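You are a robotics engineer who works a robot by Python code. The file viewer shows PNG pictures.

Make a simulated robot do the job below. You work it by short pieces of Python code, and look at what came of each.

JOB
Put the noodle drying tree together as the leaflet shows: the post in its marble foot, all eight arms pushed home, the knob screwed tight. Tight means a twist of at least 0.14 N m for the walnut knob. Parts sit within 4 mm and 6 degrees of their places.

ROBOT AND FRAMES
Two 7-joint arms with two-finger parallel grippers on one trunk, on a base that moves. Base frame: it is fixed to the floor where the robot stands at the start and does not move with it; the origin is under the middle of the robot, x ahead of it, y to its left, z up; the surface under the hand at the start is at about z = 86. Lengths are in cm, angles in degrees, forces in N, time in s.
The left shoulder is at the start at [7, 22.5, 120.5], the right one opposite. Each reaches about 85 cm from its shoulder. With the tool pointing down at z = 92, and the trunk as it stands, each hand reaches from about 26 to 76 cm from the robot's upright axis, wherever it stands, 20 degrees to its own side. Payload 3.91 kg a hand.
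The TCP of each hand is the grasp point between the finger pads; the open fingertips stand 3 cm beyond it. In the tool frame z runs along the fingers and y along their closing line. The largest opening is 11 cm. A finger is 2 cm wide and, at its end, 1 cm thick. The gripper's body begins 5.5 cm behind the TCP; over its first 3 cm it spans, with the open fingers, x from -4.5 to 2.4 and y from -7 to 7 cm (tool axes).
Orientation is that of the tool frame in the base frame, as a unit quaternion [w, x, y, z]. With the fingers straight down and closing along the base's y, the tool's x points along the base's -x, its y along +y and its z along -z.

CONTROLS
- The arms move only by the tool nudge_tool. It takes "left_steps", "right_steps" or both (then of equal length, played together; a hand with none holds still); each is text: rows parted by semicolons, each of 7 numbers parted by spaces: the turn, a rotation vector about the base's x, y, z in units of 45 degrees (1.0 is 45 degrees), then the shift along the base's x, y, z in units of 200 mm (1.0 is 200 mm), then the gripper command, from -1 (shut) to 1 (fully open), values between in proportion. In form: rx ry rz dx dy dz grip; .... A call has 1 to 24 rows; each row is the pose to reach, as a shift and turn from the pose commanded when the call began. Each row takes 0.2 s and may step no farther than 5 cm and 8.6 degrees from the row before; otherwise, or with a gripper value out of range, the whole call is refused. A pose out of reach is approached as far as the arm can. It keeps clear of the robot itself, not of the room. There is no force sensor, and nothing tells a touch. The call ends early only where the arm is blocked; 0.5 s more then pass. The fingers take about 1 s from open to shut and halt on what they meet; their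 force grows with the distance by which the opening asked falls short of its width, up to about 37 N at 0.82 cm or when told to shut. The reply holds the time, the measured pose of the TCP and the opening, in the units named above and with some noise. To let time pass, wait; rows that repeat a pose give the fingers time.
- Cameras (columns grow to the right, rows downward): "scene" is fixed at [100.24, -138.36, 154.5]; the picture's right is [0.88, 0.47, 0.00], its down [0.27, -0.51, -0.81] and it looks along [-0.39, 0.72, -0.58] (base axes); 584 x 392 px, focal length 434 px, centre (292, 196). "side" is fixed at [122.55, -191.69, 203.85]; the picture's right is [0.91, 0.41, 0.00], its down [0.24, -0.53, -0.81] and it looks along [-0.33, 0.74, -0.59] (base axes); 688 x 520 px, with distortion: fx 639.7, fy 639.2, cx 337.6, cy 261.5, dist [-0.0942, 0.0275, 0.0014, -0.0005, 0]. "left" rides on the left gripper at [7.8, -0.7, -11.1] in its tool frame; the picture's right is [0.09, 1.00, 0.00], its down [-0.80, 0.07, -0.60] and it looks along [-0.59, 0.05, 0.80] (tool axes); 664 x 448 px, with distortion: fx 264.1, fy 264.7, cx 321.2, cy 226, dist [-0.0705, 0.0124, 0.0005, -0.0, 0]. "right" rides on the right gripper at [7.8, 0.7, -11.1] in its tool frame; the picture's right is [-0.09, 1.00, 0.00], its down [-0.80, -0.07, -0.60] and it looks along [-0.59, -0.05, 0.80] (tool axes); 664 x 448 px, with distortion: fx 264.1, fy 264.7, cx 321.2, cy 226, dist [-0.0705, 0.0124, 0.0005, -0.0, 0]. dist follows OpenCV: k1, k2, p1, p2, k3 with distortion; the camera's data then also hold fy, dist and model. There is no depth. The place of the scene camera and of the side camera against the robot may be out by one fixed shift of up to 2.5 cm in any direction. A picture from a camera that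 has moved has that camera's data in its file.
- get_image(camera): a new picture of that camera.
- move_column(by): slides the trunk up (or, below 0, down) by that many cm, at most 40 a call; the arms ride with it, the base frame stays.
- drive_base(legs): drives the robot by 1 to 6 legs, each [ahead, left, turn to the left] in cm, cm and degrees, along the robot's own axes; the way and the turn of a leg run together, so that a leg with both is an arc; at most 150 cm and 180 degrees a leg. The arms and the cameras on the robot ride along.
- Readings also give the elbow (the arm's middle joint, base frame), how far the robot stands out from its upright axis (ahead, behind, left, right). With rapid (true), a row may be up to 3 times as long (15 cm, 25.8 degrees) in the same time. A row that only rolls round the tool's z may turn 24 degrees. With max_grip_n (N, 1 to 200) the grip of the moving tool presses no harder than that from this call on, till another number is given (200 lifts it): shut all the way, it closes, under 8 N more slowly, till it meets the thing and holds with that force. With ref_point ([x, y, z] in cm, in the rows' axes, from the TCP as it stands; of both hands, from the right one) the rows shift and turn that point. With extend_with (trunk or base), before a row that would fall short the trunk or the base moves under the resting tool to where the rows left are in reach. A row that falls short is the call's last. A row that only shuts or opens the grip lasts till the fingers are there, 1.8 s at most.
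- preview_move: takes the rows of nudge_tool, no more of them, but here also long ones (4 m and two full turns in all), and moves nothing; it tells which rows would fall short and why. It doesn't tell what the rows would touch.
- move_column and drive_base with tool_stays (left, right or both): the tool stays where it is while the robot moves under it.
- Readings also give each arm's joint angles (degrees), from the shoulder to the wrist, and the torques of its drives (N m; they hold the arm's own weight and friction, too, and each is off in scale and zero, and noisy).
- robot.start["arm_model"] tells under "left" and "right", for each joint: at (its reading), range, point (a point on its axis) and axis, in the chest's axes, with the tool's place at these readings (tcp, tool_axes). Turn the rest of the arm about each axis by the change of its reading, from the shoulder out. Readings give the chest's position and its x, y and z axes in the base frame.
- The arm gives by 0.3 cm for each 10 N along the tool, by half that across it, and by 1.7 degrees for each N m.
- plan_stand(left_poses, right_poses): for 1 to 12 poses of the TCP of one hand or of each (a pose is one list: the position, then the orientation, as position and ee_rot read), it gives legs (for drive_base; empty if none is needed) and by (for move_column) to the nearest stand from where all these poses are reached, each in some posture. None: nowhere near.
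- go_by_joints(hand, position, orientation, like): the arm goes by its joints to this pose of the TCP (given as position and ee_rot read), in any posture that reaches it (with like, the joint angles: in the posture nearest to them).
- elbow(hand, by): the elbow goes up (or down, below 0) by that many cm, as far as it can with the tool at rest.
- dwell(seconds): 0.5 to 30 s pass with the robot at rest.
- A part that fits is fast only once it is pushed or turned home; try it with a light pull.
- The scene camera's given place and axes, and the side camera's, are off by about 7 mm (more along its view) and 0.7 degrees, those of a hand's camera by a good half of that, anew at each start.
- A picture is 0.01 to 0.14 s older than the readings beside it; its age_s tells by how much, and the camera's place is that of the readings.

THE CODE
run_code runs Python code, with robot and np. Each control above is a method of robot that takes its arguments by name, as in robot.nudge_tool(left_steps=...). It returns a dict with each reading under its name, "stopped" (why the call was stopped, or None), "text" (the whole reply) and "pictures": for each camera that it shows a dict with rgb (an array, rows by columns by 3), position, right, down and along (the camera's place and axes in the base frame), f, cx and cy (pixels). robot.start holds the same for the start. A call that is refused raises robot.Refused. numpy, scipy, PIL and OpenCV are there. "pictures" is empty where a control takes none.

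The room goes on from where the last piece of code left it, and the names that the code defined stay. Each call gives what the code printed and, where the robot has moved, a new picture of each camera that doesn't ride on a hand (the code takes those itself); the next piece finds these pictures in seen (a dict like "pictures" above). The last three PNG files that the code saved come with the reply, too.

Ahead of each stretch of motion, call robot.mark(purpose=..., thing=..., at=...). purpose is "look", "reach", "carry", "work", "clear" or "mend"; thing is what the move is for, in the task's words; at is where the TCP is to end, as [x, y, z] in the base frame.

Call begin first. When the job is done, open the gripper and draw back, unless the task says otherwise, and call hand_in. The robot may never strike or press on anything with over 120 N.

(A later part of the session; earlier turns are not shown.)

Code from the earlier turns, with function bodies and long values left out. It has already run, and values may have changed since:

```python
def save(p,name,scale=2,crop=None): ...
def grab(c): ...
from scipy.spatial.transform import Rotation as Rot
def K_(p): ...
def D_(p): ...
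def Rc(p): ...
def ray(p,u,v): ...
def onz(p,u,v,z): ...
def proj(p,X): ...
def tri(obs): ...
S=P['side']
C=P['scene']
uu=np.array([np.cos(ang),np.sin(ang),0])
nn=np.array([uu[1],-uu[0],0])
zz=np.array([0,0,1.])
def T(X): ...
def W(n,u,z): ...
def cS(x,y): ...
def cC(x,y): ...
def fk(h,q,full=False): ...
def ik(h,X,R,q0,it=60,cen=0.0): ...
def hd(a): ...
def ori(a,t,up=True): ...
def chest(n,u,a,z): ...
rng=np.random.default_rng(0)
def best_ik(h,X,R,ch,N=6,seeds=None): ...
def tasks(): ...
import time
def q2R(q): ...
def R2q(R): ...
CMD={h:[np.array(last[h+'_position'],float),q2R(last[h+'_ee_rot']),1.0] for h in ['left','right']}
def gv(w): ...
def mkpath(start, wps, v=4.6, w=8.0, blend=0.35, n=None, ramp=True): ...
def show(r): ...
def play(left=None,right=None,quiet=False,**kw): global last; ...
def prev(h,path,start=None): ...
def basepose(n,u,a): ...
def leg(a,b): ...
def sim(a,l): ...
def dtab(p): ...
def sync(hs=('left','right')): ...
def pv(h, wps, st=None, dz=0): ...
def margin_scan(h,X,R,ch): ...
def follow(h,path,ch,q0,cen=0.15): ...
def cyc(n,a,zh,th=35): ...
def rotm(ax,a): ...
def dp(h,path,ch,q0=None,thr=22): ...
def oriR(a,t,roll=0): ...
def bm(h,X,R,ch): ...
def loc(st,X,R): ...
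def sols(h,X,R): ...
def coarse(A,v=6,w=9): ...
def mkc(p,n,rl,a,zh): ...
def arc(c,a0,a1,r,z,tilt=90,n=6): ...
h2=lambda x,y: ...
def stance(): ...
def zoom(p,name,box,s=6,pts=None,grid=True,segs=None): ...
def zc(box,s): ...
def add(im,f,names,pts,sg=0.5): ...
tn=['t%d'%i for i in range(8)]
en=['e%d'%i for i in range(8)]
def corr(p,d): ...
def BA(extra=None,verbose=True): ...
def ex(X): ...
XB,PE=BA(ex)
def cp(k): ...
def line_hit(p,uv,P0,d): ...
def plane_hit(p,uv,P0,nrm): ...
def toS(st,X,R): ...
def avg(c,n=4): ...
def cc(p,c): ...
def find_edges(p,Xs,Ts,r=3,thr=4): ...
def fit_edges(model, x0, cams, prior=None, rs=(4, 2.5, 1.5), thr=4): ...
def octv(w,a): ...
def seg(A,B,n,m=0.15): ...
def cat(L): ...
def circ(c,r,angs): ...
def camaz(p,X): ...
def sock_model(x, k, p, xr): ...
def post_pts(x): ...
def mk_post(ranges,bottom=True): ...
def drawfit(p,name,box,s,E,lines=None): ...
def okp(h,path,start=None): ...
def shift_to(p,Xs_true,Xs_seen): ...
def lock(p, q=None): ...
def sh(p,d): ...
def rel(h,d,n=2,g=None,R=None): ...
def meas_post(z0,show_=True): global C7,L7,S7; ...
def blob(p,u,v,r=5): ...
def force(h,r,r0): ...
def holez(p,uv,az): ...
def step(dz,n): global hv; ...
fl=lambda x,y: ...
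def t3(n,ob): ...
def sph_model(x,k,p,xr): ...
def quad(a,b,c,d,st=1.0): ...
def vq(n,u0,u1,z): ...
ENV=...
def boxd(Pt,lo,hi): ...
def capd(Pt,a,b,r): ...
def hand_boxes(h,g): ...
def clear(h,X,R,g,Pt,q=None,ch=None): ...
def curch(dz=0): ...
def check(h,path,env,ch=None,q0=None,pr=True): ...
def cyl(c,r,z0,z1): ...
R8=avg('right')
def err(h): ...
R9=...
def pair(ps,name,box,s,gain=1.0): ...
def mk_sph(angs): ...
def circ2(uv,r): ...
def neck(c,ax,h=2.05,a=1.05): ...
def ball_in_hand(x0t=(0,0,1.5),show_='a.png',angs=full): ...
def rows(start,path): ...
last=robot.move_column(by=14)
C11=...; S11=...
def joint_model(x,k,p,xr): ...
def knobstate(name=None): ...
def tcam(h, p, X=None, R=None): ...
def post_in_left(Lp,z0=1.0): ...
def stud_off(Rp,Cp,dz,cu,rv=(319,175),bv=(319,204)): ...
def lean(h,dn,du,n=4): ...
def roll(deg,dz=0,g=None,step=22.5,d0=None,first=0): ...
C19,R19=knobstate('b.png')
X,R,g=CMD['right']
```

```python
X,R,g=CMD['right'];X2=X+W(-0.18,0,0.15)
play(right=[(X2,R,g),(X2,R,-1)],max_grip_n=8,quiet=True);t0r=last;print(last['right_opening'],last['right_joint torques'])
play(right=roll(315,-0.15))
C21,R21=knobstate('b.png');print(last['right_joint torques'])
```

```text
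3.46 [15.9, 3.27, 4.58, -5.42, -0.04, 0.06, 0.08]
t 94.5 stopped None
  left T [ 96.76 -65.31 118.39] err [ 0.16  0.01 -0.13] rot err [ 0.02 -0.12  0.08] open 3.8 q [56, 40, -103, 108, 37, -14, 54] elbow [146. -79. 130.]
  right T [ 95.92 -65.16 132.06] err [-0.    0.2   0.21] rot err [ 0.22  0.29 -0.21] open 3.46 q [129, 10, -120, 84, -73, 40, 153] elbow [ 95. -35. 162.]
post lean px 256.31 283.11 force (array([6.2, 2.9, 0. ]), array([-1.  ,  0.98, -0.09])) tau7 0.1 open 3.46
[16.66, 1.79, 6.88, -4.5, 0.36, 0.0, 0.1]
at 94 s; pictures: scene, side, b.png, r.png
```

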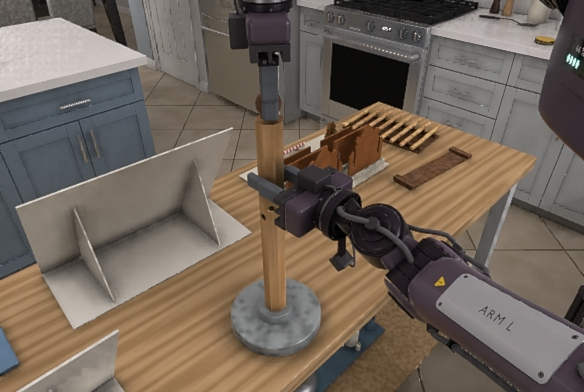

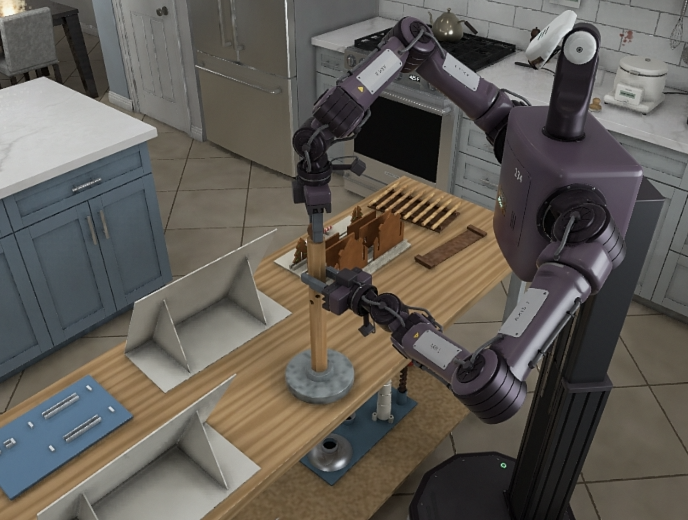

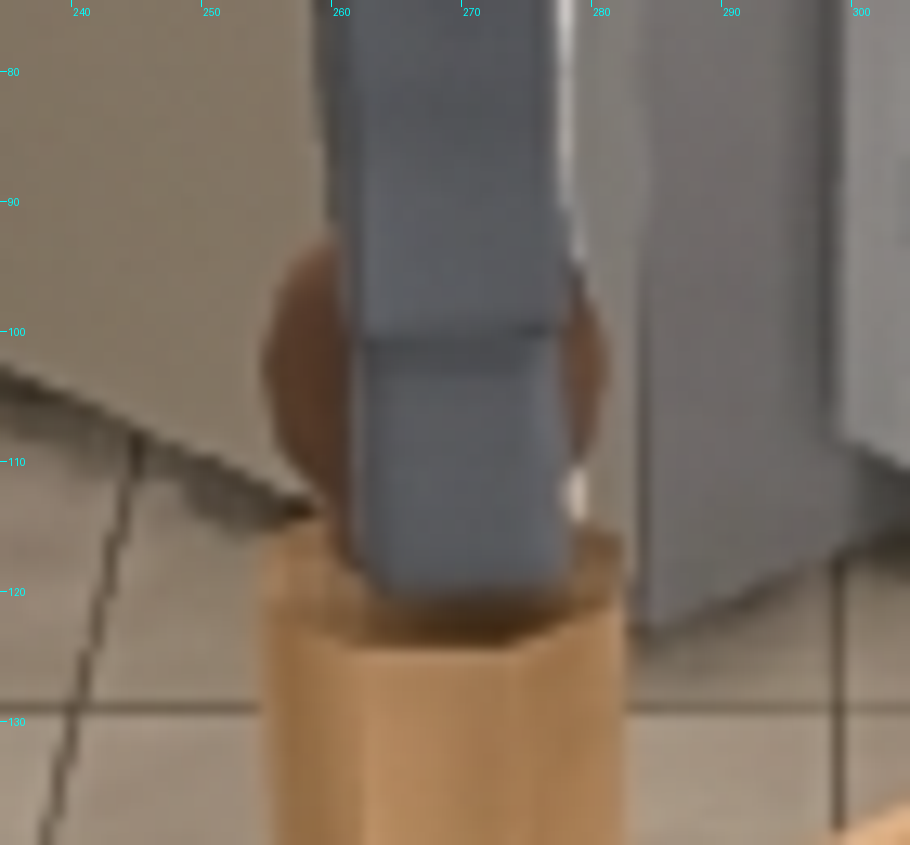

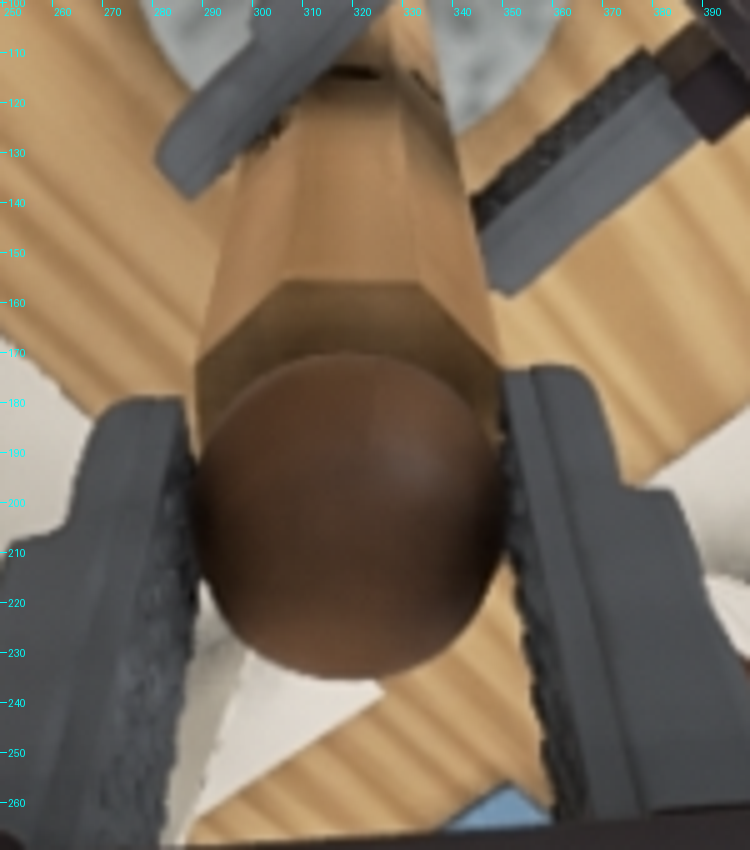

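```python
def edge_v(p,u0,u1,v0,v1):
    im=np.asarray(p['rgb'],float)[v0:v1,u0:u1].mean(1);g=np.linalg.norm(np.diff(im,axis=0),axis=1);i=g.argmax();a,b=max(i-2,0),i+3;w=g[a:b]**2;return v0+0.5+(w*np.arange(a,a+len(w))).sum()/w.sum()
def adv(Rp): a=edge_v(Rp,314,322,226,244);b=edge_v(Rp,314,326,148,163);return round(a,2),round(b,2),round(a-b,2)
print(adv(R19),adv(R21))
def stroke(N=8,deg=315,dz=0.11):
    X,R,g=CMD['right'];p=[(X,R,gv(5.6))]+roll(-deg,dz,g=gv(5.6));p.append((p[-1][0],p[-1][1],-1))
    play(right=p,max_grip_n=N,quiet=True);o=last['right_opening'];ta=last['right_joint torques'][6]
    if last['stopped']: return None
    play(right=roll(deg,-dz),quiet=True);r=avg('right',3)
    print('t',last['t'],'open',o,last['right_opening'],'tau7',ta,'->',last['right_joint torques'][6],'adv',adv(r),'err',T(err('right')),last['stopped']);return r
for k in range(2):
    R22=stroke()
    if R22 is None or last['right_joint torques'][6]>0.17: break
C22,R22=knobstate('b.png')
```

```text
(np.float64(237.37), np.float64(155.53), np.float64(81.84)) (np.float64(235.52), np.float64(155.69), np.float64(79.84))
t 104.1 open 3.39 3.38 tau7 0.06 -> 0.06 adv (np.float64(235.82), np.float64(157.07), np.float64(78.75)) err [0.01 0.28 0.06] None
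t 113.5 open 3.45 3.45 tau7 -0.01 -> 0.09 adv (np.float64(234.39), np.float64(156.67), np.float64(77.72)) err [0.11 0.18 0.18] None
post lean px 256.58 283.38 force (array([ 5.8,  0.7, -0.1]), array([-0.49,  0.78, -0.09])) tau7 0.09 open 3.45
at 113 s; pictures: scene, side, b.png, r.png
```

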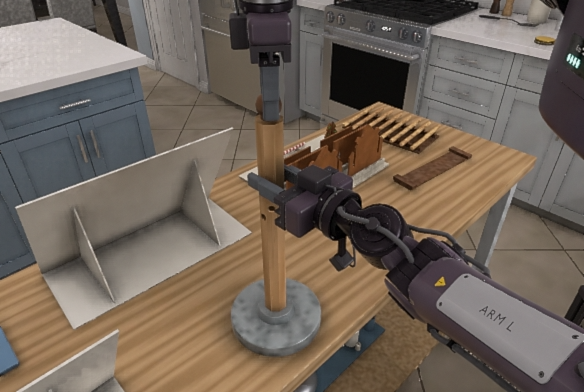

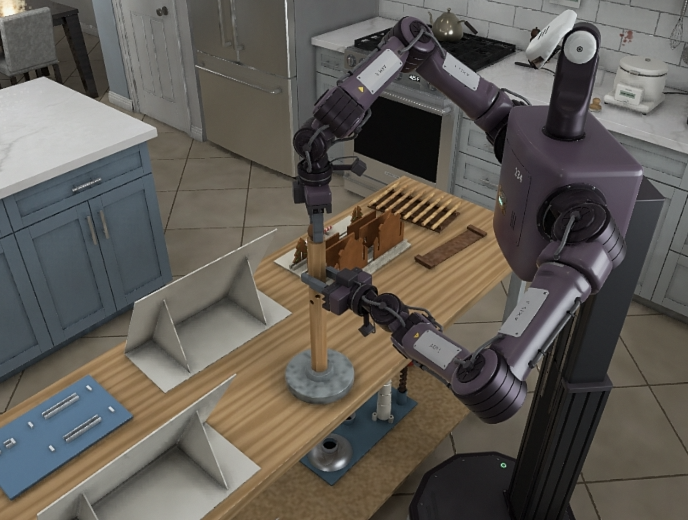

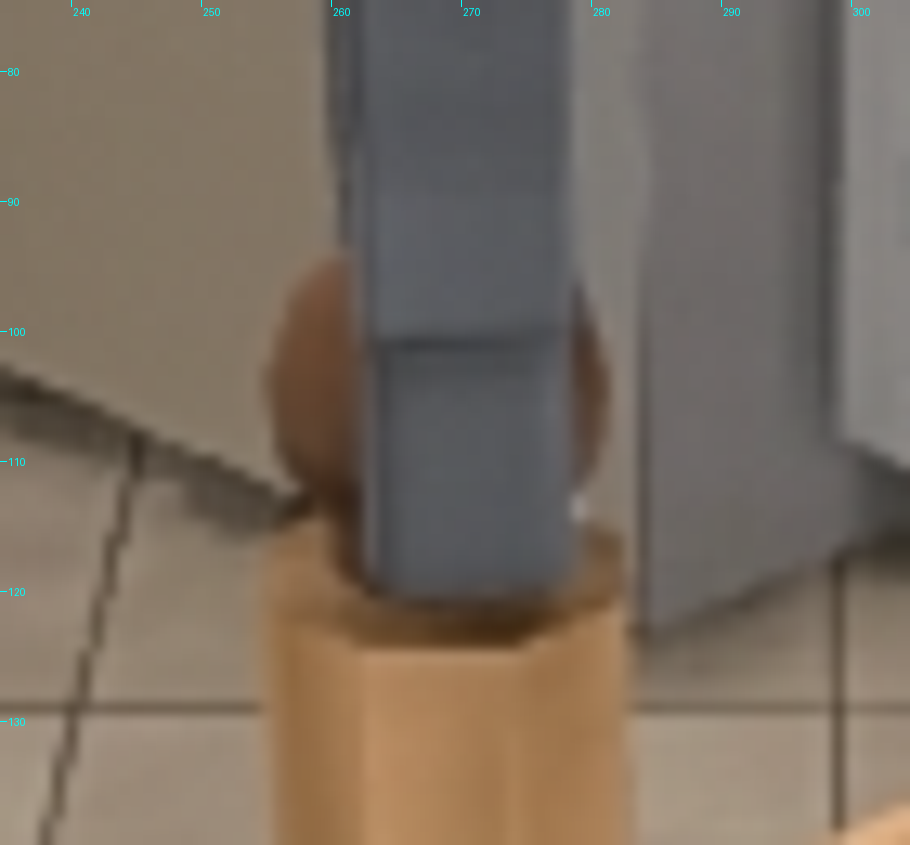

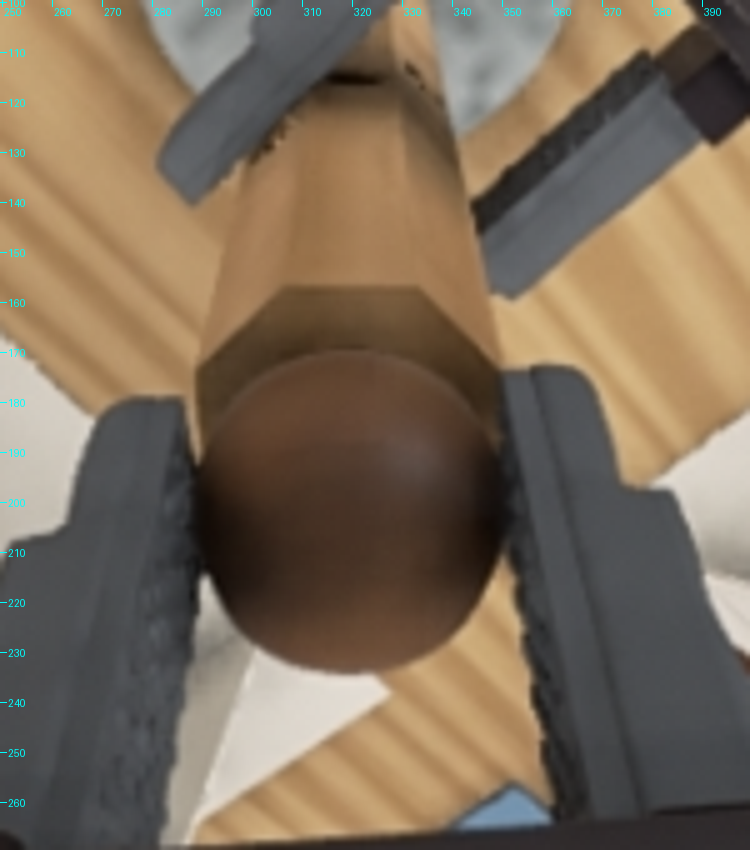

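```python
for k in range(2):
    R22=stroke(N=9)
    if R22 is None or last['right_joint torques'][6]>0.16: break
C22,R22=knobstate('b.png')
```

```text
t 122.5 open 3.38 3.38 tau7 0.01 -> 0.09 adv (np.float64(233.63), np.float64(157.24), np.float64(76.4)) err [-0.08  0.14  0.1 ] None
t 131.8 open 3.49 3.46 tau7 0.09 -> 0.12 adv (np.float64(230.16), np.float64(153.44), np.float64(76.73)) err [0.05 0.1  0.14] None
post lean px 257.15 283.95 force (array([7.2, 2. , 0.5]), array([-0.68,  0.77, -0.12])) tau7 0.12 open 3.46
at 132 s; pictures: scene, side, b.png, r.png
```

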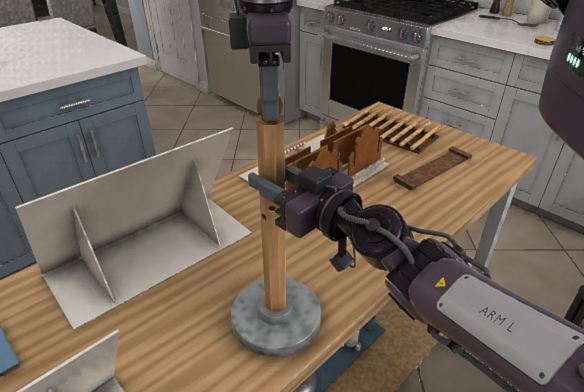

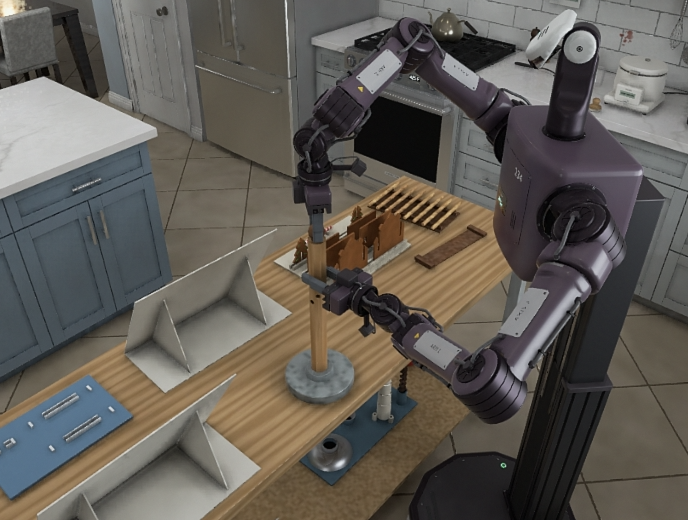

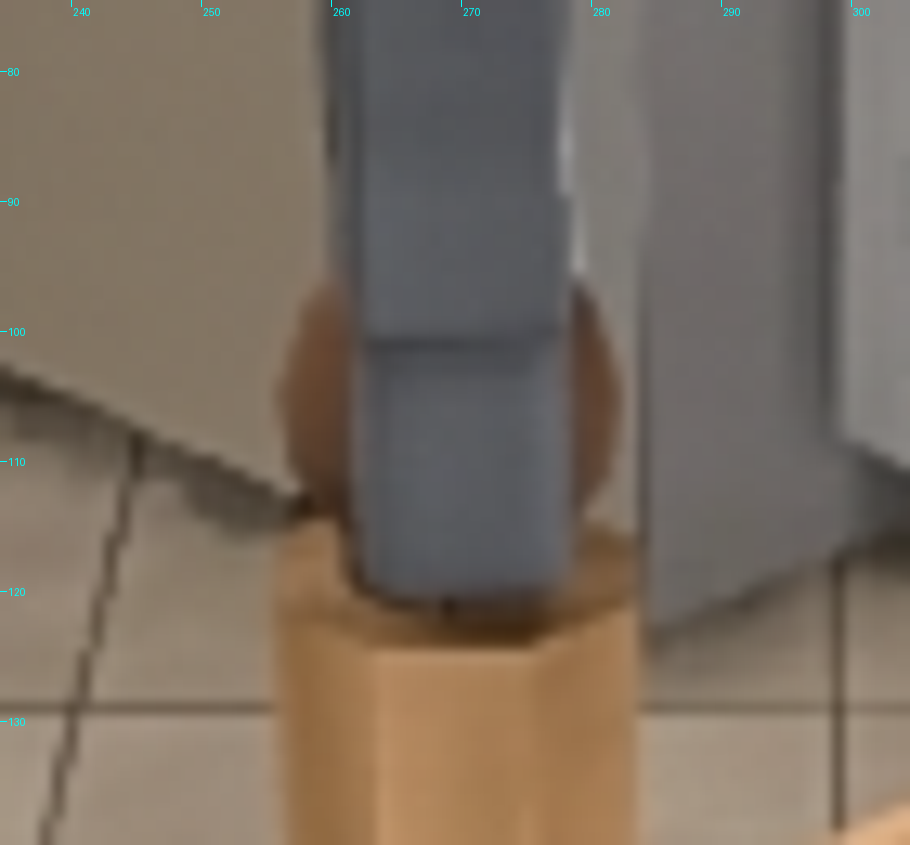

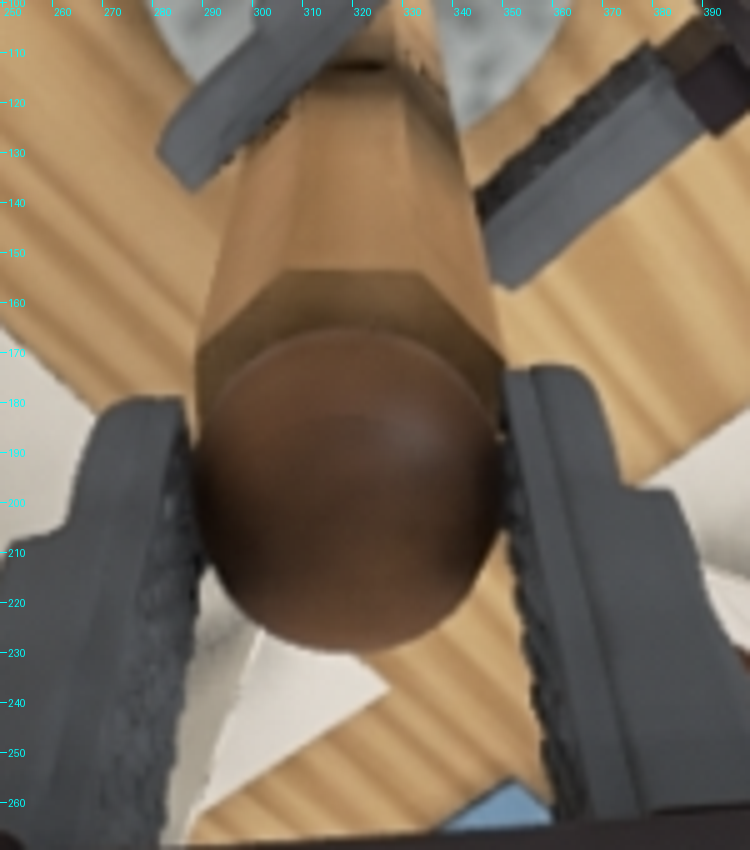

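```python
X,R,g=CMD['right']
play(right=[(X,R,-1)]*2,max_grip_n=24,quiet=True);print(last['right_opening'],last['right_joint torques'][6],last['left_joint torques'],last['right_joint angles'])
p=roll(14,0,step=7)
if okp('right',p):
    play(right=p);print(last['right_opening'],last['right_joint torques'][6],last['left_joint torques'],last['right_joint angles'])
    R23=avg('right');print(adv(R23));pair([R22,R23],'r.png',(270,140,370,250),6,1.6)
```

```text
3.42 0.05 [13.77, -0.15, 4.07, 5.1, 0.54, 0.25, 0.03] [127.7, 10.5, -118.6, 83.5, -74.2, 38.4, 152.9]
t 133.2 stopped None
  left T [ 96.72 -65.2  118.46] err [ 0.11  0.12 -0.06] rot err [-0.02  0.12 -0.42] open 3.8 q [56, 40, -103, 107, 37, -14, 54] elbow [146. -79. 130.]
  right T [ 95.81 -65.06 132.  ] err [-0.11  0.3   0.15] rot err [-0.01  0.51  0.33] open 3.41 q [126, 11, -116, 83, -77, 36, 165] elbow [ 94. -35. 161.]
3.41 0.37 [13.21, -0.17, 3.79, 5.36, 0.74, 0.37, 0.04] [126.1, 11.2, -116.1, 83.0, -76.9, 36.5, 164.9]
(np.float64(231.21), np.float64(154.39), np.float64(76.82))
at 133 s; pictures: scene, side, r.png
```

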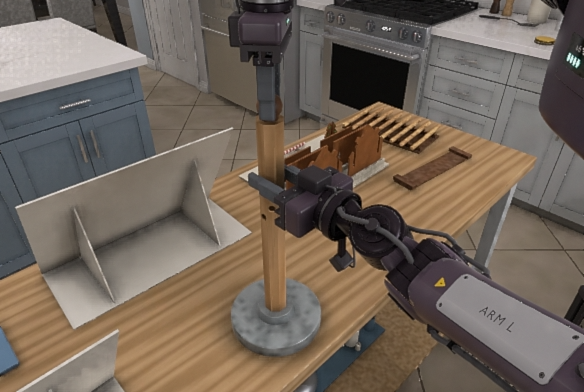

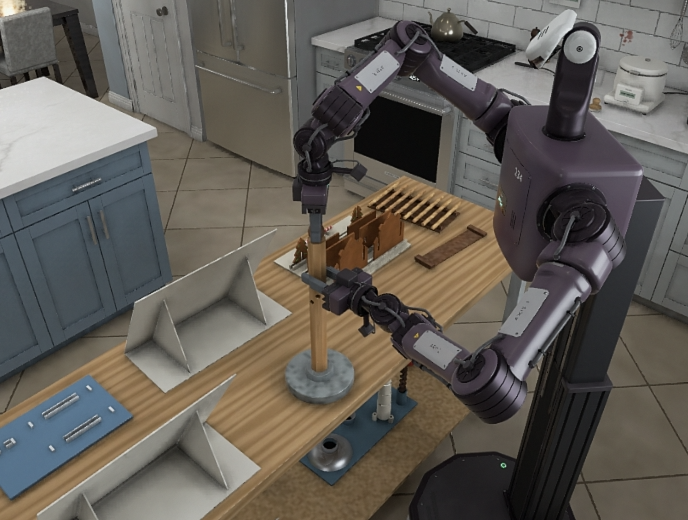

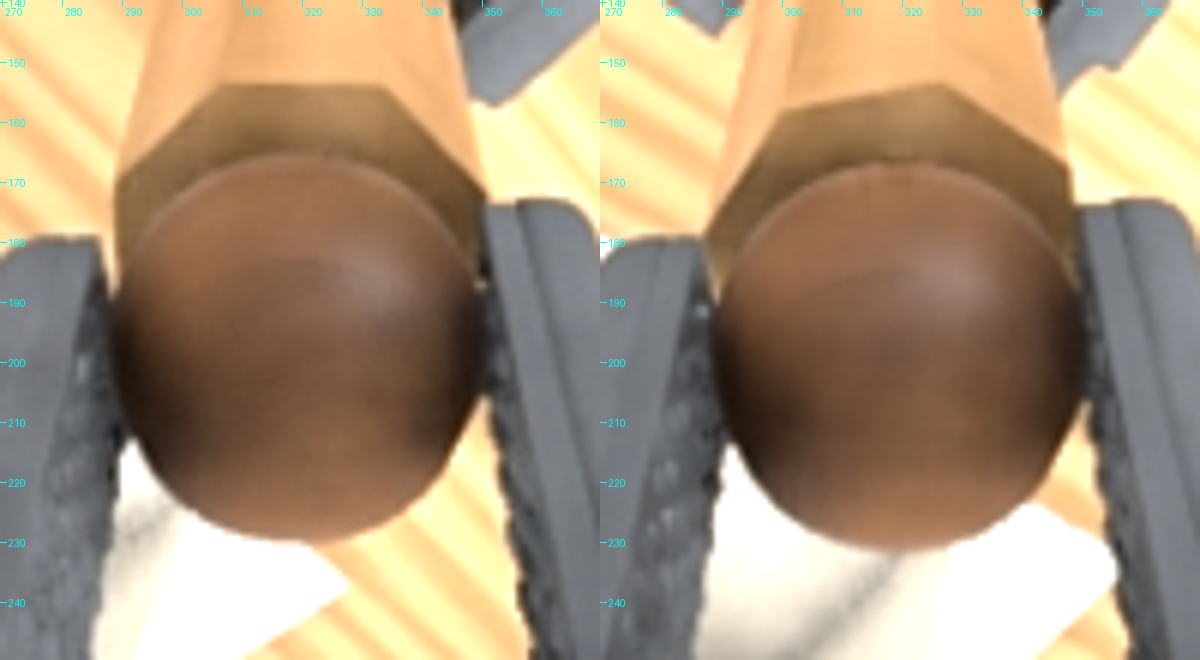

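```python
TP=np.array([XB[n] for n in tn]);EP=np.array([XB[n] for n in en]);dA=(TP-EP).mean(0);LA_=np.linalg.norm(dA);dA/=LA_;azA=np.degrees(np.arctan2(dA@nn,dA@uu));print(LA_,azA)
idx=np.arange(8);cf=np.polyfit(idx,TP,1);TPf=np.outer(idx,cf[0])+cf[1];print('pitch',np.linalg.norm(cf[0]),np.abs(TPf-TP).max())
TH=35;LG=9.5;ZT=1.8
def armpose(tip,az,th=TH,roll_=0):
    R=oriR(az,th,roll_);return tip-LG*hd(az)-ZT*R[:,2],R
Pax=W(95.8,-65.35,0)
for st in [(135.3,-12,212),(135.3,-16,212),(135.3,-16,218),(135.3,-10,218),(135.3,-20,210)]:
  for tz in (124,128,132):
    ch=chest(*st,tz)
    print(st,tz,'picks',[bm('right',*armpose(TPf[i],azA),ch)[0] for i in (0,1,3,5,7)],'ins',[[bm('right',*armpose(Pax+z*zz+3*hd(d),d+180),ch)[0] for z in (112.4,126.4)] for d in (-20,0,20)],'hold',[bm('left',Pax+hd(a)+104*zz,ori(a+180,90,False),ch)[0] for a in (0,20,45,90,110,135)])
```

```text
20.140575158850034 -6.2053198821591105
pitch 3.605180009543709 0.09391792697611123
(135.3, -12, 212) 124 picks [33, 35, 38, 38, 34] ins [[31, 27], [27, 22], [26, 18]] hold [12, 24, 39, 55, 48, -2]
(135.3, -12, 212) 128 picks [34, 34, 36, 36, 36] ins [[31, 28], [30, 26], [26, 22]] hold [9, 21, 37, 52, 45, -2]
(135.3, -12, 212) 132 picks [23, 38, 35, 34, 34] ins [[33, 29], [31, 28], [25, 24]] hold [5, 18, 35, 49, 41, -2]
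(135.3, -16, 212) 124 picks [34, 35, 38, 38, 37] ins [[30, 23], [24, 18], [20, 13]] hold [10, 22, 35, 56, 51, 32]
(135.3, -16, 212) 128 picks [31, 38, 36, 36, 35] ins [[30, 26], [24, 23], [20, 16]] hold [8, 19, 34, 53, 49, 19]
(135.3, -16, 212) 132 picks [13, 39, 34, 35, 33] ins [[32, 27], [23, 25], [20, 20]] hold [5, 16, 32, 51, 45, -2]
(135.3, -16, 218) 124 picks [33, 35, 38, 39, 37] ins [[33, 28], [29, 22], [26, 19]] hold [5, 18, 36, 52, 61, 43]
(135.3, -16, 218) 128 picks [29, 37, 37, 37, 35] ins [[33, 29], [29, 28], [25, 22]] hold [7, 19, 35, 57, 59, 38]
(135.3, -16, 218) 132 picks [-2, 38, 35, 37, 33] ins [[34, 31], [28, 30], [25, 24]] hold [10, 20, 34, 59, 55, 26]
(135.3, -10, 218) 124 picks [31, 35, 39, 35, 30] ins [[35, 29], [33, 26], [29, 22]] hold [14, 26, 43, 61, 57, -2]
(135.3, -10, 218) 128 picks [32, 33, 38, 34, 28] ins [[34, 31], [33, 30], [29, 24]] hold [16, 27, 41, 61, 54, -2]
(135.3, -10, 218) 132 picks [21, 36, 35, 34, 28] ins [[35, 32], [34, 30], [29, 29]] hold [16, 24, 39, 57, 49, -2]
(135.3, -20, 210) 124 picks [33, 37, 37, 37, 36] ins [[21, 15], [16, 9], [11, 12]] hold [5, 17, 30, 53, 50, 35]
(135.3, -20, 210) 128 picks [21, 39, 34, 35, 33] ins [[24, 16], [15, 17], [10, 15]] hold [3, 14, 29, 51, 48, 30]
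(135.3, -20, 210) 132 picks [-2, 35, 38, 33, 33] ins [[22, 19], [15, 19], [11, 15]] hold [-2, 11, 28, 48, 44, 23]
at 133 s; pictures: none, as the robot has not moved
```

```python
print(T(onz(cc(R9,'right'),*h2(150,250),86.3)),T(onz(cc(R8,'right'),*h2(336,170),86.3)),T(onz(cp('Rr'),*h2(390,85),86.3)))
Cn=avg('scene');Sn=avg('side')
pair([C,C11],'a.png',(225,110,345,220),5);pair([S,S11],'b.png',(262,195,372,300),6)
```

```text
[ 51.01 -39.14  86.3 ] [ 51.1  -39.21  86.3 ] [ 51.47 -39.43  86.3 ]
at 133 s; pictures: a.png, b.png
```

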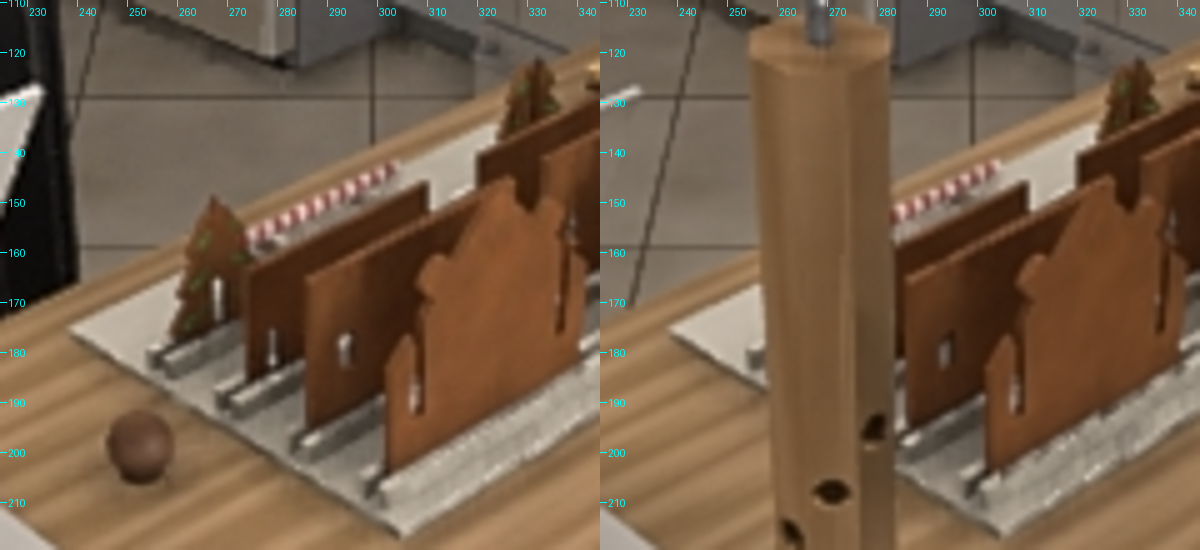

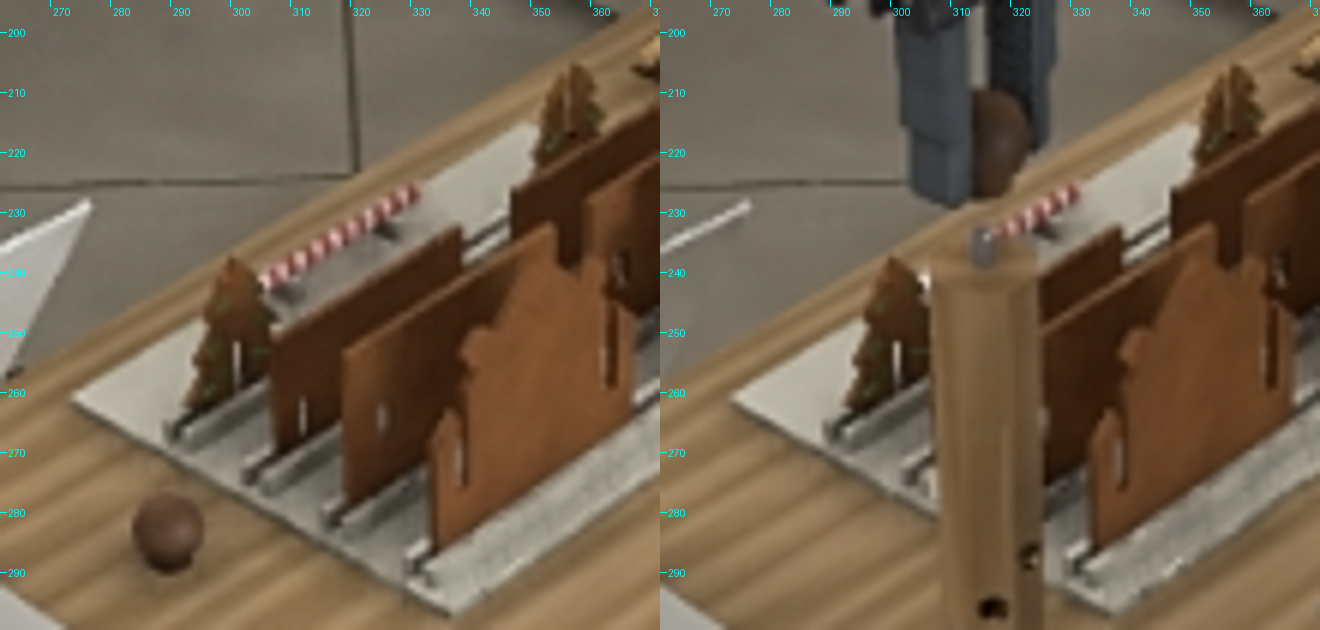

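```python
S2=(135.3,-13,217);TZ2=128;D=15.
HZ=112.4+2*np.arange(8)
def tree(k,placed,d=None):
    d=D if d is None else d
    L=[cyl(Pax,2.0,90,132)]
    for j in placed: L.append(np.array([Pax+r*hd(d-45*(j-k))+(HZ[j]+s)*zz for r in np.arange(2,20.3,1) for s in(-.6,.6)]))
    return np.vstack(L)
ENV.pop('post',None);ENV['table']=quad((50,-70,86),(106,-70,86),(106,30,86),(50,30,86),2.5)
ALLE=np.vstack([ENV['leaf1'][::2],ENV['ginger'][::2]])
def trip(p,i,k,d=None):
    d=D if d is None else d
    Xp,Rp=armpose(TPf[i],azA);tipz=HZ[k];z=tipz-120
    return [(Xp,Rp,-1),(Xp+6*zz,Rp,-1),
      (W(p[0]+0.35*(T(Xp)[0]-65),p[1],p[2]),oriR(p[3],p[4],p[5]),-1),
      (W(p[6],p[7],p[8]+0.6*z),oriR(p[9],p[10],p[11]),-1),
      (*armpose(Pax+(1.9+p[12])*hd(d)+p[14]*hd(d-90)+(tipz+p[13])*zz,d+180+p[15]),-1),
      (*armpose(Pax+(1.9+1.5)*hd(d)+tipz*zz,d+180),-1)]
def heldd(X,R,Pt):
    a=np.cos(np.radians(TH))*R[:,0]+np.sin(np.radians(TH))*R[:,2];G_=X+ZT*R[:,2];return capd(Pt,G_+LG*a,G_-(20.2-LG)*a,0.6)
def score(p,cases,ch,det=False):
    out=[]
    for i,k,pl_ in cases:
        path=coarse(trip(p,i,k),v=5,w=9);v,Q=dp('right',path,ch,thr=22)
        if v<0: return -50+v
        Pt=np.vstack([ALLE,tree(k,pl_)]);c=min(min(clear('right',X,R,gv(3),Pt,Q[j],ch)[0],heldd(X,R,Pt)+(0 if j<len(path)-3 else 5)) for j,(X,R,g) in enumerate(path) if 1<j)
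        out.append((v,c,len(path),np.abs(np.diff(Q,axis=0)).max(1).sum(),Q))
    if det: return out
    return min(min(o[0],20) for o in out)-4*max(0,3.5-min(o[1] for o in out))-0.4*np.mean([o[2] for o in out])-0.02*np.mean([o[3] for o in out])
lo=np.array([52,-8,102,-90,25,-30, 55,-48,112,-170,25,-30, 2,1,0,0]);hi=np.array([85,16,120,0,75,30, 92,-15,132,-60,75,30, 8,8,10,50])
cases=[(7,4,[]),(3,1,[0,2,4,6]),(0,7,[0,1,2,3,4,5,6])]
ch=chest(*S2,TZ2);t0=time.time();best=[]
for p in [np.array([66,10,108,-70,60,15, 62,-35,120,-95,55,15, 4,5,5,30.]),np.array([64,6,106,-40,40,0, 66,-28,122,-100,40,0, 4,5,5,30.])]:
    b=score(p,cases,ch)
    while time.time()-t0<(45 if not best else 90):
        c=np.clip(p+(hi-lo)*0.2*rng.normal(size=16)*(rng.random(16)<0.3),lo,hi);v=score(c,cases,ch)
        if v>=b: p,b=c,v
    best.append((b,p));print(round(b,1),p.round())
    if b>-40:
        o=score(p,cases,ch,True);print([tuple(round(float(x),1) for x in a[:4]) for a in o]);print(o[0][4][::4].round())
```

```text
-8.6 [  58.   13.  106.  -26.   62.    3.   55.  -36.  123. -132.   58.    7.
    5.    8.    3.   13.]
[(9.6, 6.0, 29.0, 293.8), (13.7, 3.3, 29.0, 266.2), (13.3, 6.0, 29.0, 308.9)]
[[ -34.   17.   53.  110.    6. -101.  -94.]
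 [ -38.   45.   50.  103.  -11. -101.  -79.]
 [ -24.   48.   44.  113.  -26.  -90.  -88.]
 [  12.   38.   34.  108.  -49.  -78. -106.]
 [  55.   67.  -25.   82.  -59.  -28.  -85.]
 [ 114.   68.  -89.  104.  -70.  -15.  -52.]
 [ 148.   41. -118.  114.  -67.    8.  -22.]
 [ 138.   31. -116.  112.  -56.    8.  -28.]]
-8.4 [  52.    0.  102.  -44.   25.   30.   77.  -48.  132. -150.   66.    4.
    3.    5.    3.    1.]
[(10.4, 3.0, 26.0, 327.2), (14.4, 3.4, 26.0, 291.8), (13.1, 5.5, 27.0, 314.2)]
[[ -33.   16.   55.  110.    1. -101.  -91.]
 [  -5.   17.   65.  108.  -29.  -94.  -94.]
 [ -13.   44.   54.  101.  -73.  -55.  -43.]
 [ -25.   65.   47.  120.  -65.  -41.  -37.]
 [  36.   68.   -5.  118.  -69.  -38.  -52.]
 [ 102.   59.  -70.  108.  -69.  -19.  -55.]
 [ 143.   32. -119.  112.  -55.   11.  -28.]]
at 133 s; pictures: none, as the robot has not moved
```

```python
def emu(wps,st=None,tz=None):
    st=st or S2;tz=tz or TZ2
    try: r=pv('right',wps,st,tz-last['chest position'][2]);return r['text']
    except robot.Refused as e: return 'REF '+str(e)
for b,p in best:
    for i,k in [(7,4),(3,1),(0,7)]:
        A=trip(p,i,k);print(i,k,emu(A[::-1]+A[1:]))
p=np.array([62,8,106,-40,40,0, 64,-28,124,-100,45,0, 4,6,5,30.])
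for i,k in [(7,4),(3,1),(0,7)]:
    A=trip(p,i,k);print(i,k,emu(A[::-1]+A[1:]))
```

```text
7 4 right hand would fall short: row 1, 2, 3, 4, 5, 6, 7, 8, 9 (row 1: joint 5, 7 at its end (1 is at the shoulder); short by 5.9 cm and 140.0 degrees; another posture of the arm reaches the last pose; with extend_with the robot looks for a place from which the rows are in reach)
3 1 right hand would fall short: row 1, 2, 3, 4, 5, 6, 7, 8, 9 (row 1: joint 5, 7 at its end (1 is at the shoulder); short by 0.9 cm and 140.0 degrees; another posture of the arm reaches the last pose; with extend_with the robot looks for a place from which the rows are in reach)
0 7 right hand would fall short: row 1, 2, 3, 4, 5, 6, 7, 8, 9 (row 1: joint 5, 7 at its end (1 is at the shoulder); short by 11.3 cm and 139.0 degrees; another posture of the arm reaches the last pose; with extend_with the robot looks for a place from which the rows are in reach)
7 4 right hand would fall short: row 1, 2, 3, 4 (row 1: joint 5, 7 at its end (1 is at the shoulder); short by 5.9 cm and 140.0 degrees; another posture of the arm reaches the last pose; with extend_with the robot looks for a place from which the rows are in reach)
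3 1 right hand would fall short: row 1, 2, 3, 4 (row 1: joint 5, 7 at its end (1 is at the shoulder); short by 0.9 cm and 140.0 degrees; another posture of the arm reaches the last pose; with extend_with the robot looks for a place from which the rows are in reach)
0 7 right hand would fall short: row 1, 2, 3, 4, 5, 6, 7 (row 1: joint 5, 7 at its end (1 is at the shoulder); short by 11.3 cm and 139.0 degrees; another posture of the arm reaches the last pose; with extend_with the robot looks for a place from which the rows are in reach)
7 4 right hand would fall short: row 1, 2, 3, 4, 5, 6, 7, 8, 9 (row 1: joint 5, 7 at its end (1 is at the shoulder); short by 5.9 cm and 140.0 degrees; another posture of the arm reaches the last pose; with extend_with the robot looks for a place from which the rows are in reach)
3 1 right hand would fall short: row 1, 2, 3, 4, 5, 6, 7, 8, 9 (row 1: joint 5, 7 at its end (1 is at the shoulder); short by 0.9 cm and 140.0 degrees; another posture of the arm reaches the last pose; with extend_with the robot looks for a place from which the rows are in reach)
0 7 right hand would fall short: row 1, 2, 3, 4, 5, 6, 7, 8, 9 (row 1: joint 5, 7 at its end (1 is at the shoulder); short by 11.3 cm and 139.0 degrees; another posture of the arm reaches the last pose; with extend_with the robot looks for a place from which the rows are in reach)
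at 133 s; pictures: scene, side
```

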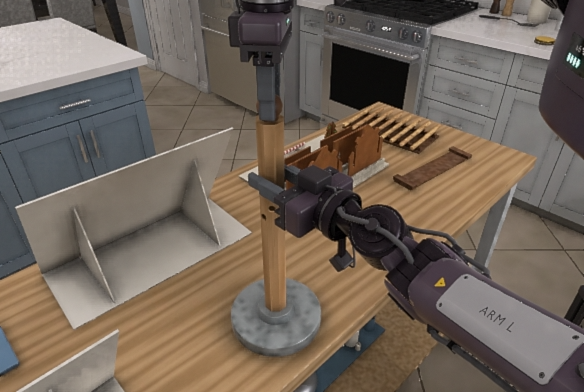

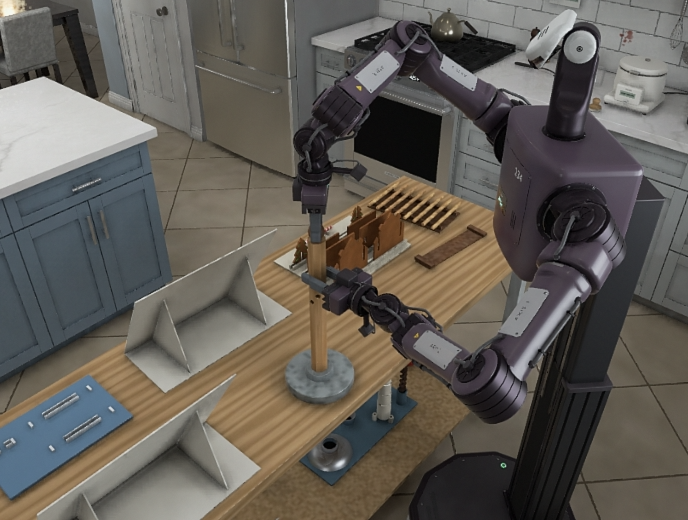

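```python
def lead(): return [(Pax+16*hd(-10)+122*zz,ori(-60,10),-1)]
def short(t): return t.replace('right hand would fall short: ','').split('; another')[0].replace('(1 is at the shoulder)','')
ps=[b[1] for b in best]+[np.array([62,8,106,-40,40,0, 64,-28,124,-100,45,0, 4,6,5,30.])]
for p in ps:
    for i,k in [(7,4),(3,1),(0,7)]:
        A=trip(p,i,k);print(i,k,short(emu(lead()+A[::-1]+A[1:])))
```

```text
7 4 row 11 (row 11: joint 2, 5 at its end ; short by 1.0 cm and 1.0 degrees
3 1 every row is in reach
0 7 row 6, 7, 8, 9 (row 6: joint 3 at its end ; short by 0.8 cm and 2.0 degrees
7 4 every row is in reach
3 1 row 6 (row 6: joint 5 at its end ; short by 0.6 cm and 2.0 degrees
0 7 row 6, 7, 8 (row 6: joint 3 at its end ; short by 0.7 cm and 2.0 degrees
7 4 row 5, 6, 7, 8, 9, 10 (row 5: joint 3, 5 at its end ; short by 34.2 cm and 52.0 degrees
3 1 row 5, 6, 7, 8, 9, 10 (row 5: joint 3, 5 at its end ; short by 30.5 cm and 49.0 degrees
0 7 row 5, 6, 7, 8, 9, 10 (row 5: joint 3, 5 at its end ; short by 35.6 cm and 51.0 degrees
at 133 s; pictures: scene, side
```

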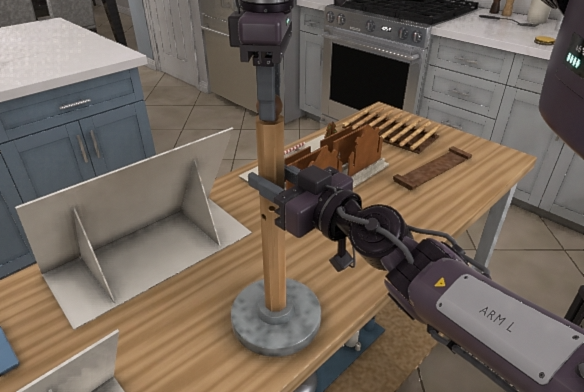

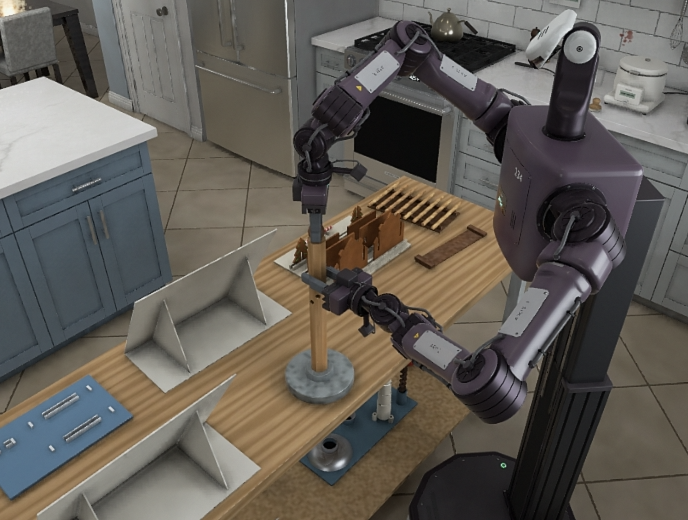

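```python
import re
def miss(t):
    if 'every row' in t: return 0
    m=re.search(r'short by ([\d.]+) cm and ([\d.]+)',t);return float(m.group(1))+float(m.group(2))/3 if m else 50
t0=time.time();cand=ps[:2]+[np.array([60,10,104,-50,60,20, 62,-36,122,-115,60,15, 4,6,4,20.]),np.array([60,8,104,-70,70,25, 60,-38,120,-110,65,25, 4,6,4,25.])]
for st,tz in [((135.3,-13,217),128),((135.3,-13,217),133),((135.3,-16,218),128),((135.3,-10,212),132),((135.3,-8,218),132)]:
    print(st,tz,[[round(miss(emu(lead()+trip(p,i,k)[::-1]+trip(p,i,k)[1:],st,tz)),1) for i,k in [(7,4),(3,1),(0,7)]] for p in cand],round(time.time()-t0))
```

```text
(135.3, -13, 217) 128 [[1.3, 0, 1.5], [0, 1.3, 1.4], [20.3, 0, 10.7], [17.3, 0, 10.1]] 11
(135.3, -13, 217) 133 [[0, 0, 3.3], [0, 0, 2.4], [14.3, 0, 10.3], [11.5, 0, 1.5]] 20
(135.3, -16, 218) 128 [[0, 0, 1.9], [0, 0, 2.0], [17.8, 0, 9.6], [0, 0, 9.0]] 29
(135.3, -10, 212) 132 [[0, 0, 1.2], [0, 0, 0.7], [17.0, 0, 7.6], [13.8, 0, 7.2]] 39
(135.3, -8, 218) 132 [[29.4, 12.6, 3.4], [0, 0, 2.4], [19.2, 1.5, 1.6], [17.4, 1.4, 1.5]] 50
at 133 s; pictures: scene, side
```

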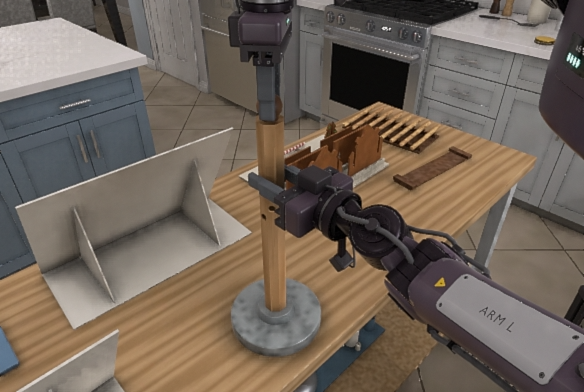

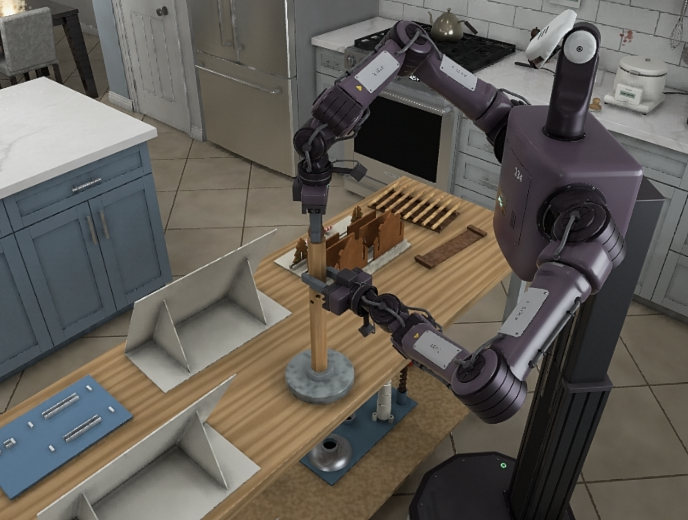

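```python
for st,tz in [((135.3,-11,212),130),((135.3,-11,206),130)]:
  ch=chest(*st,tz)
  for i,dz in ((0,0),(0,6),(7,0)):
    X,R=armpose(TPf[i],azA);Q,m,E=sols('right',ch[1].T@(X+dz*zz-ch[0]),ch[1].T@R);o=np.argsort(Q[:,6]);print(st,i,dz)
    for j in o[::7]: print('   ',Q[j].round().astype(int).tolist(),round(m[j]),T(ch[0]+ch[1]@E[j]).round())
```

```text
(135.3, -11, 212) 0 0
    [37, 51, 26, 11, 42, -62, -130] 9 [ 86.  -3. 117.]
    [19, 50, 27, 30, 22, -76, -109] 28 [ 88.   1. 113.]
    [13, 53, 28, 33, 0, -79, -88] 31 [ 89.   3. 114.]
    [14, 57, 24, 30, -22, -76, -67] 28 [ 88.   4. 115.]
    [33, 63, -4, 12, -41, -63, -46] 10 [ 85.   1. 120.]
    [68, 54, 140, 23, 33, 48, 125] 7 [ 84.  -4. 122.]
(135.3, -11, 212) 0 6
    [45, 52, 28, 15, 62, -61, -154] 13 [ 85.  -4. 119.]
    [22, 51, 26, 35, 45, -82, -133] 33 [ 88.   0. 114.]
    [12, 52, 31, 43, 23, -87, -112] 28 [ 89.   3. 113.]
    [7, 53, 35, 46, 0, -89, -91] 26 [ 90.   5. 113.]
    [7, 56, 37, 43, -24, -87, -70] 28 [ 89.   5. 115.]
    [13, 62, 29, 34, -46, -82, -49] 32 [ 87.   5. 118.]
    [44, 69, -21, 14, -63, -59, -28] 12 [ 84.   2. 123.]
    [93, 50, 135, 46, 11, 47, 98] 12 [ 83.  -8. 130.]
    [86, 49, 125, 40, 33, 44, 119] 22 [ 83.  -8. 127.]
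    [77, 52, 116, 28, 54, 38, 140] 26 [ 83.  -6. 125.]
(135.3, -11, 212) 7 0
    [-41, 30, 33, 96, 83, -104, -142] 1 [107.  16. 110.]
    [-39, 20, 42, 102, 50, -98, -121] 17 [111.  15. 108.]
    [-37, 15, 50, 105, 20, -96, -100] 19 [114.  13. 106.]
    [-34, 11, 58, 106, -11, -95, -79] 20 [114.  12. 105.]
    [-28, 11, 66, 104, -41, -97, -58] 18 [113.  10. 104.]
    [-20, 13, 73, 99, -72, -101, -37] 12 [110.   7. 103.]
    [134, 57, 136, 105, -29, -2, 74] 11 [ 84.  -2. 140.]
    [105, 36, 134, 106, 2, 2, 95] 13 [ 84. -15. 135.]
    [79, 18, 121, 104, 32, -3, 116] 26 [ 89. -23. 124.]
    [48, 6, 100, 100, 63, -19, 137] 21 [ 97. -21. 110.]
(135.3, -11, 206) 0 0
    [27, 55, 39, 13, 42, -62, -133] 11 [ 86.  -4. 116.]
    [9, 52, 40, 30, 23, -75, -112] 28 [ 88.  -1. 113.]
    [2, 53, 42, 34, 1, -78, -91] 32 [ 89.   1. 113.]
    [0, 57, 40, 31, -20, -76, -70] 29 [ 88.   2. 115.]
    [10, 65, 21, 17, -40, -65, -49] 15 [ 86.   1. 119.]
    [56, 63, 146, 17, 40, 46, 131] 1 [ 83.  -4. 122.]
(135.3, -11, 206) 0 6
    [42, 58, 43, 10, 64, -51, -160] 8 [ 84.  -6. 120.]
    [14, 54, 39, 33, 48, -79, -139] 31 [ 87.  -2. 114.]
    [2, 53, 44, 43, 27, -86, -118] 29 [ 89.   1. 113.]
    [-4, 53, 49, 46, 4, -87, -97] 28 [ 90.   3. 113.]
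    [-6, 55, 52, 45, -19, -87, -76] 28 [ 89.   4. 114.]
    [-5, 61, 49, 37, -41, -82, -55] 33 [ 88.   4. 117.]
    [6, 71, 25, 22, -59, -67, -34] 20 [ 85.   3. 122.]
    [99, 60, 143, 46, -8, 45, 80] 4 [ 82.  -8. 131.]
    [92, 57, 132, 45, 16, 45, 101] 15 [ 82. -10. 129.]
    [82, 57, 124, 39, 38, 41, 122] 23 [ 82.  -9. 127.]
    [70, 60, 116, 25, 57, 34, 143] 23 [ 83.  -7. 125.]
(135.3, -11, 206) 7 0
    [-41, 21, 44, 96, 81, -99, -148] 3 [108.  13. 108.]
    [-39, 14, 51, 101, 52, -95, -127] 20 [112.  12. 107.]
    [-38, 9, 58, 104, 23, -93, -106] 22 [114.  11. 106.]
    [-36, 7, 65, 105, -6, -93, -85] 22 [114.  10. 106.]
    [-32, 7, 72, 103, -36, -94, -64] 21 [113.   8. 105.]
    [-26, 10, 79, 99, -64, -96, -43] 19 [111.   7. 104.]
    [146, 63, 121, 104, -27, -3, 71] 24 [ 84.  -3. 140.]
    [106, 45, 130, 105, 2, 1, 92] 17 [ 83. -15. 134.]
    [78, 28, 124, 104, 32, -4, 113] 23 [ 87. -23. 124.]
    [48, 13, 107, 100, 60, -20, 134] 24 [ 95. -22. 110.]
at 133 s; pictures: none, as the robot has not moved
```

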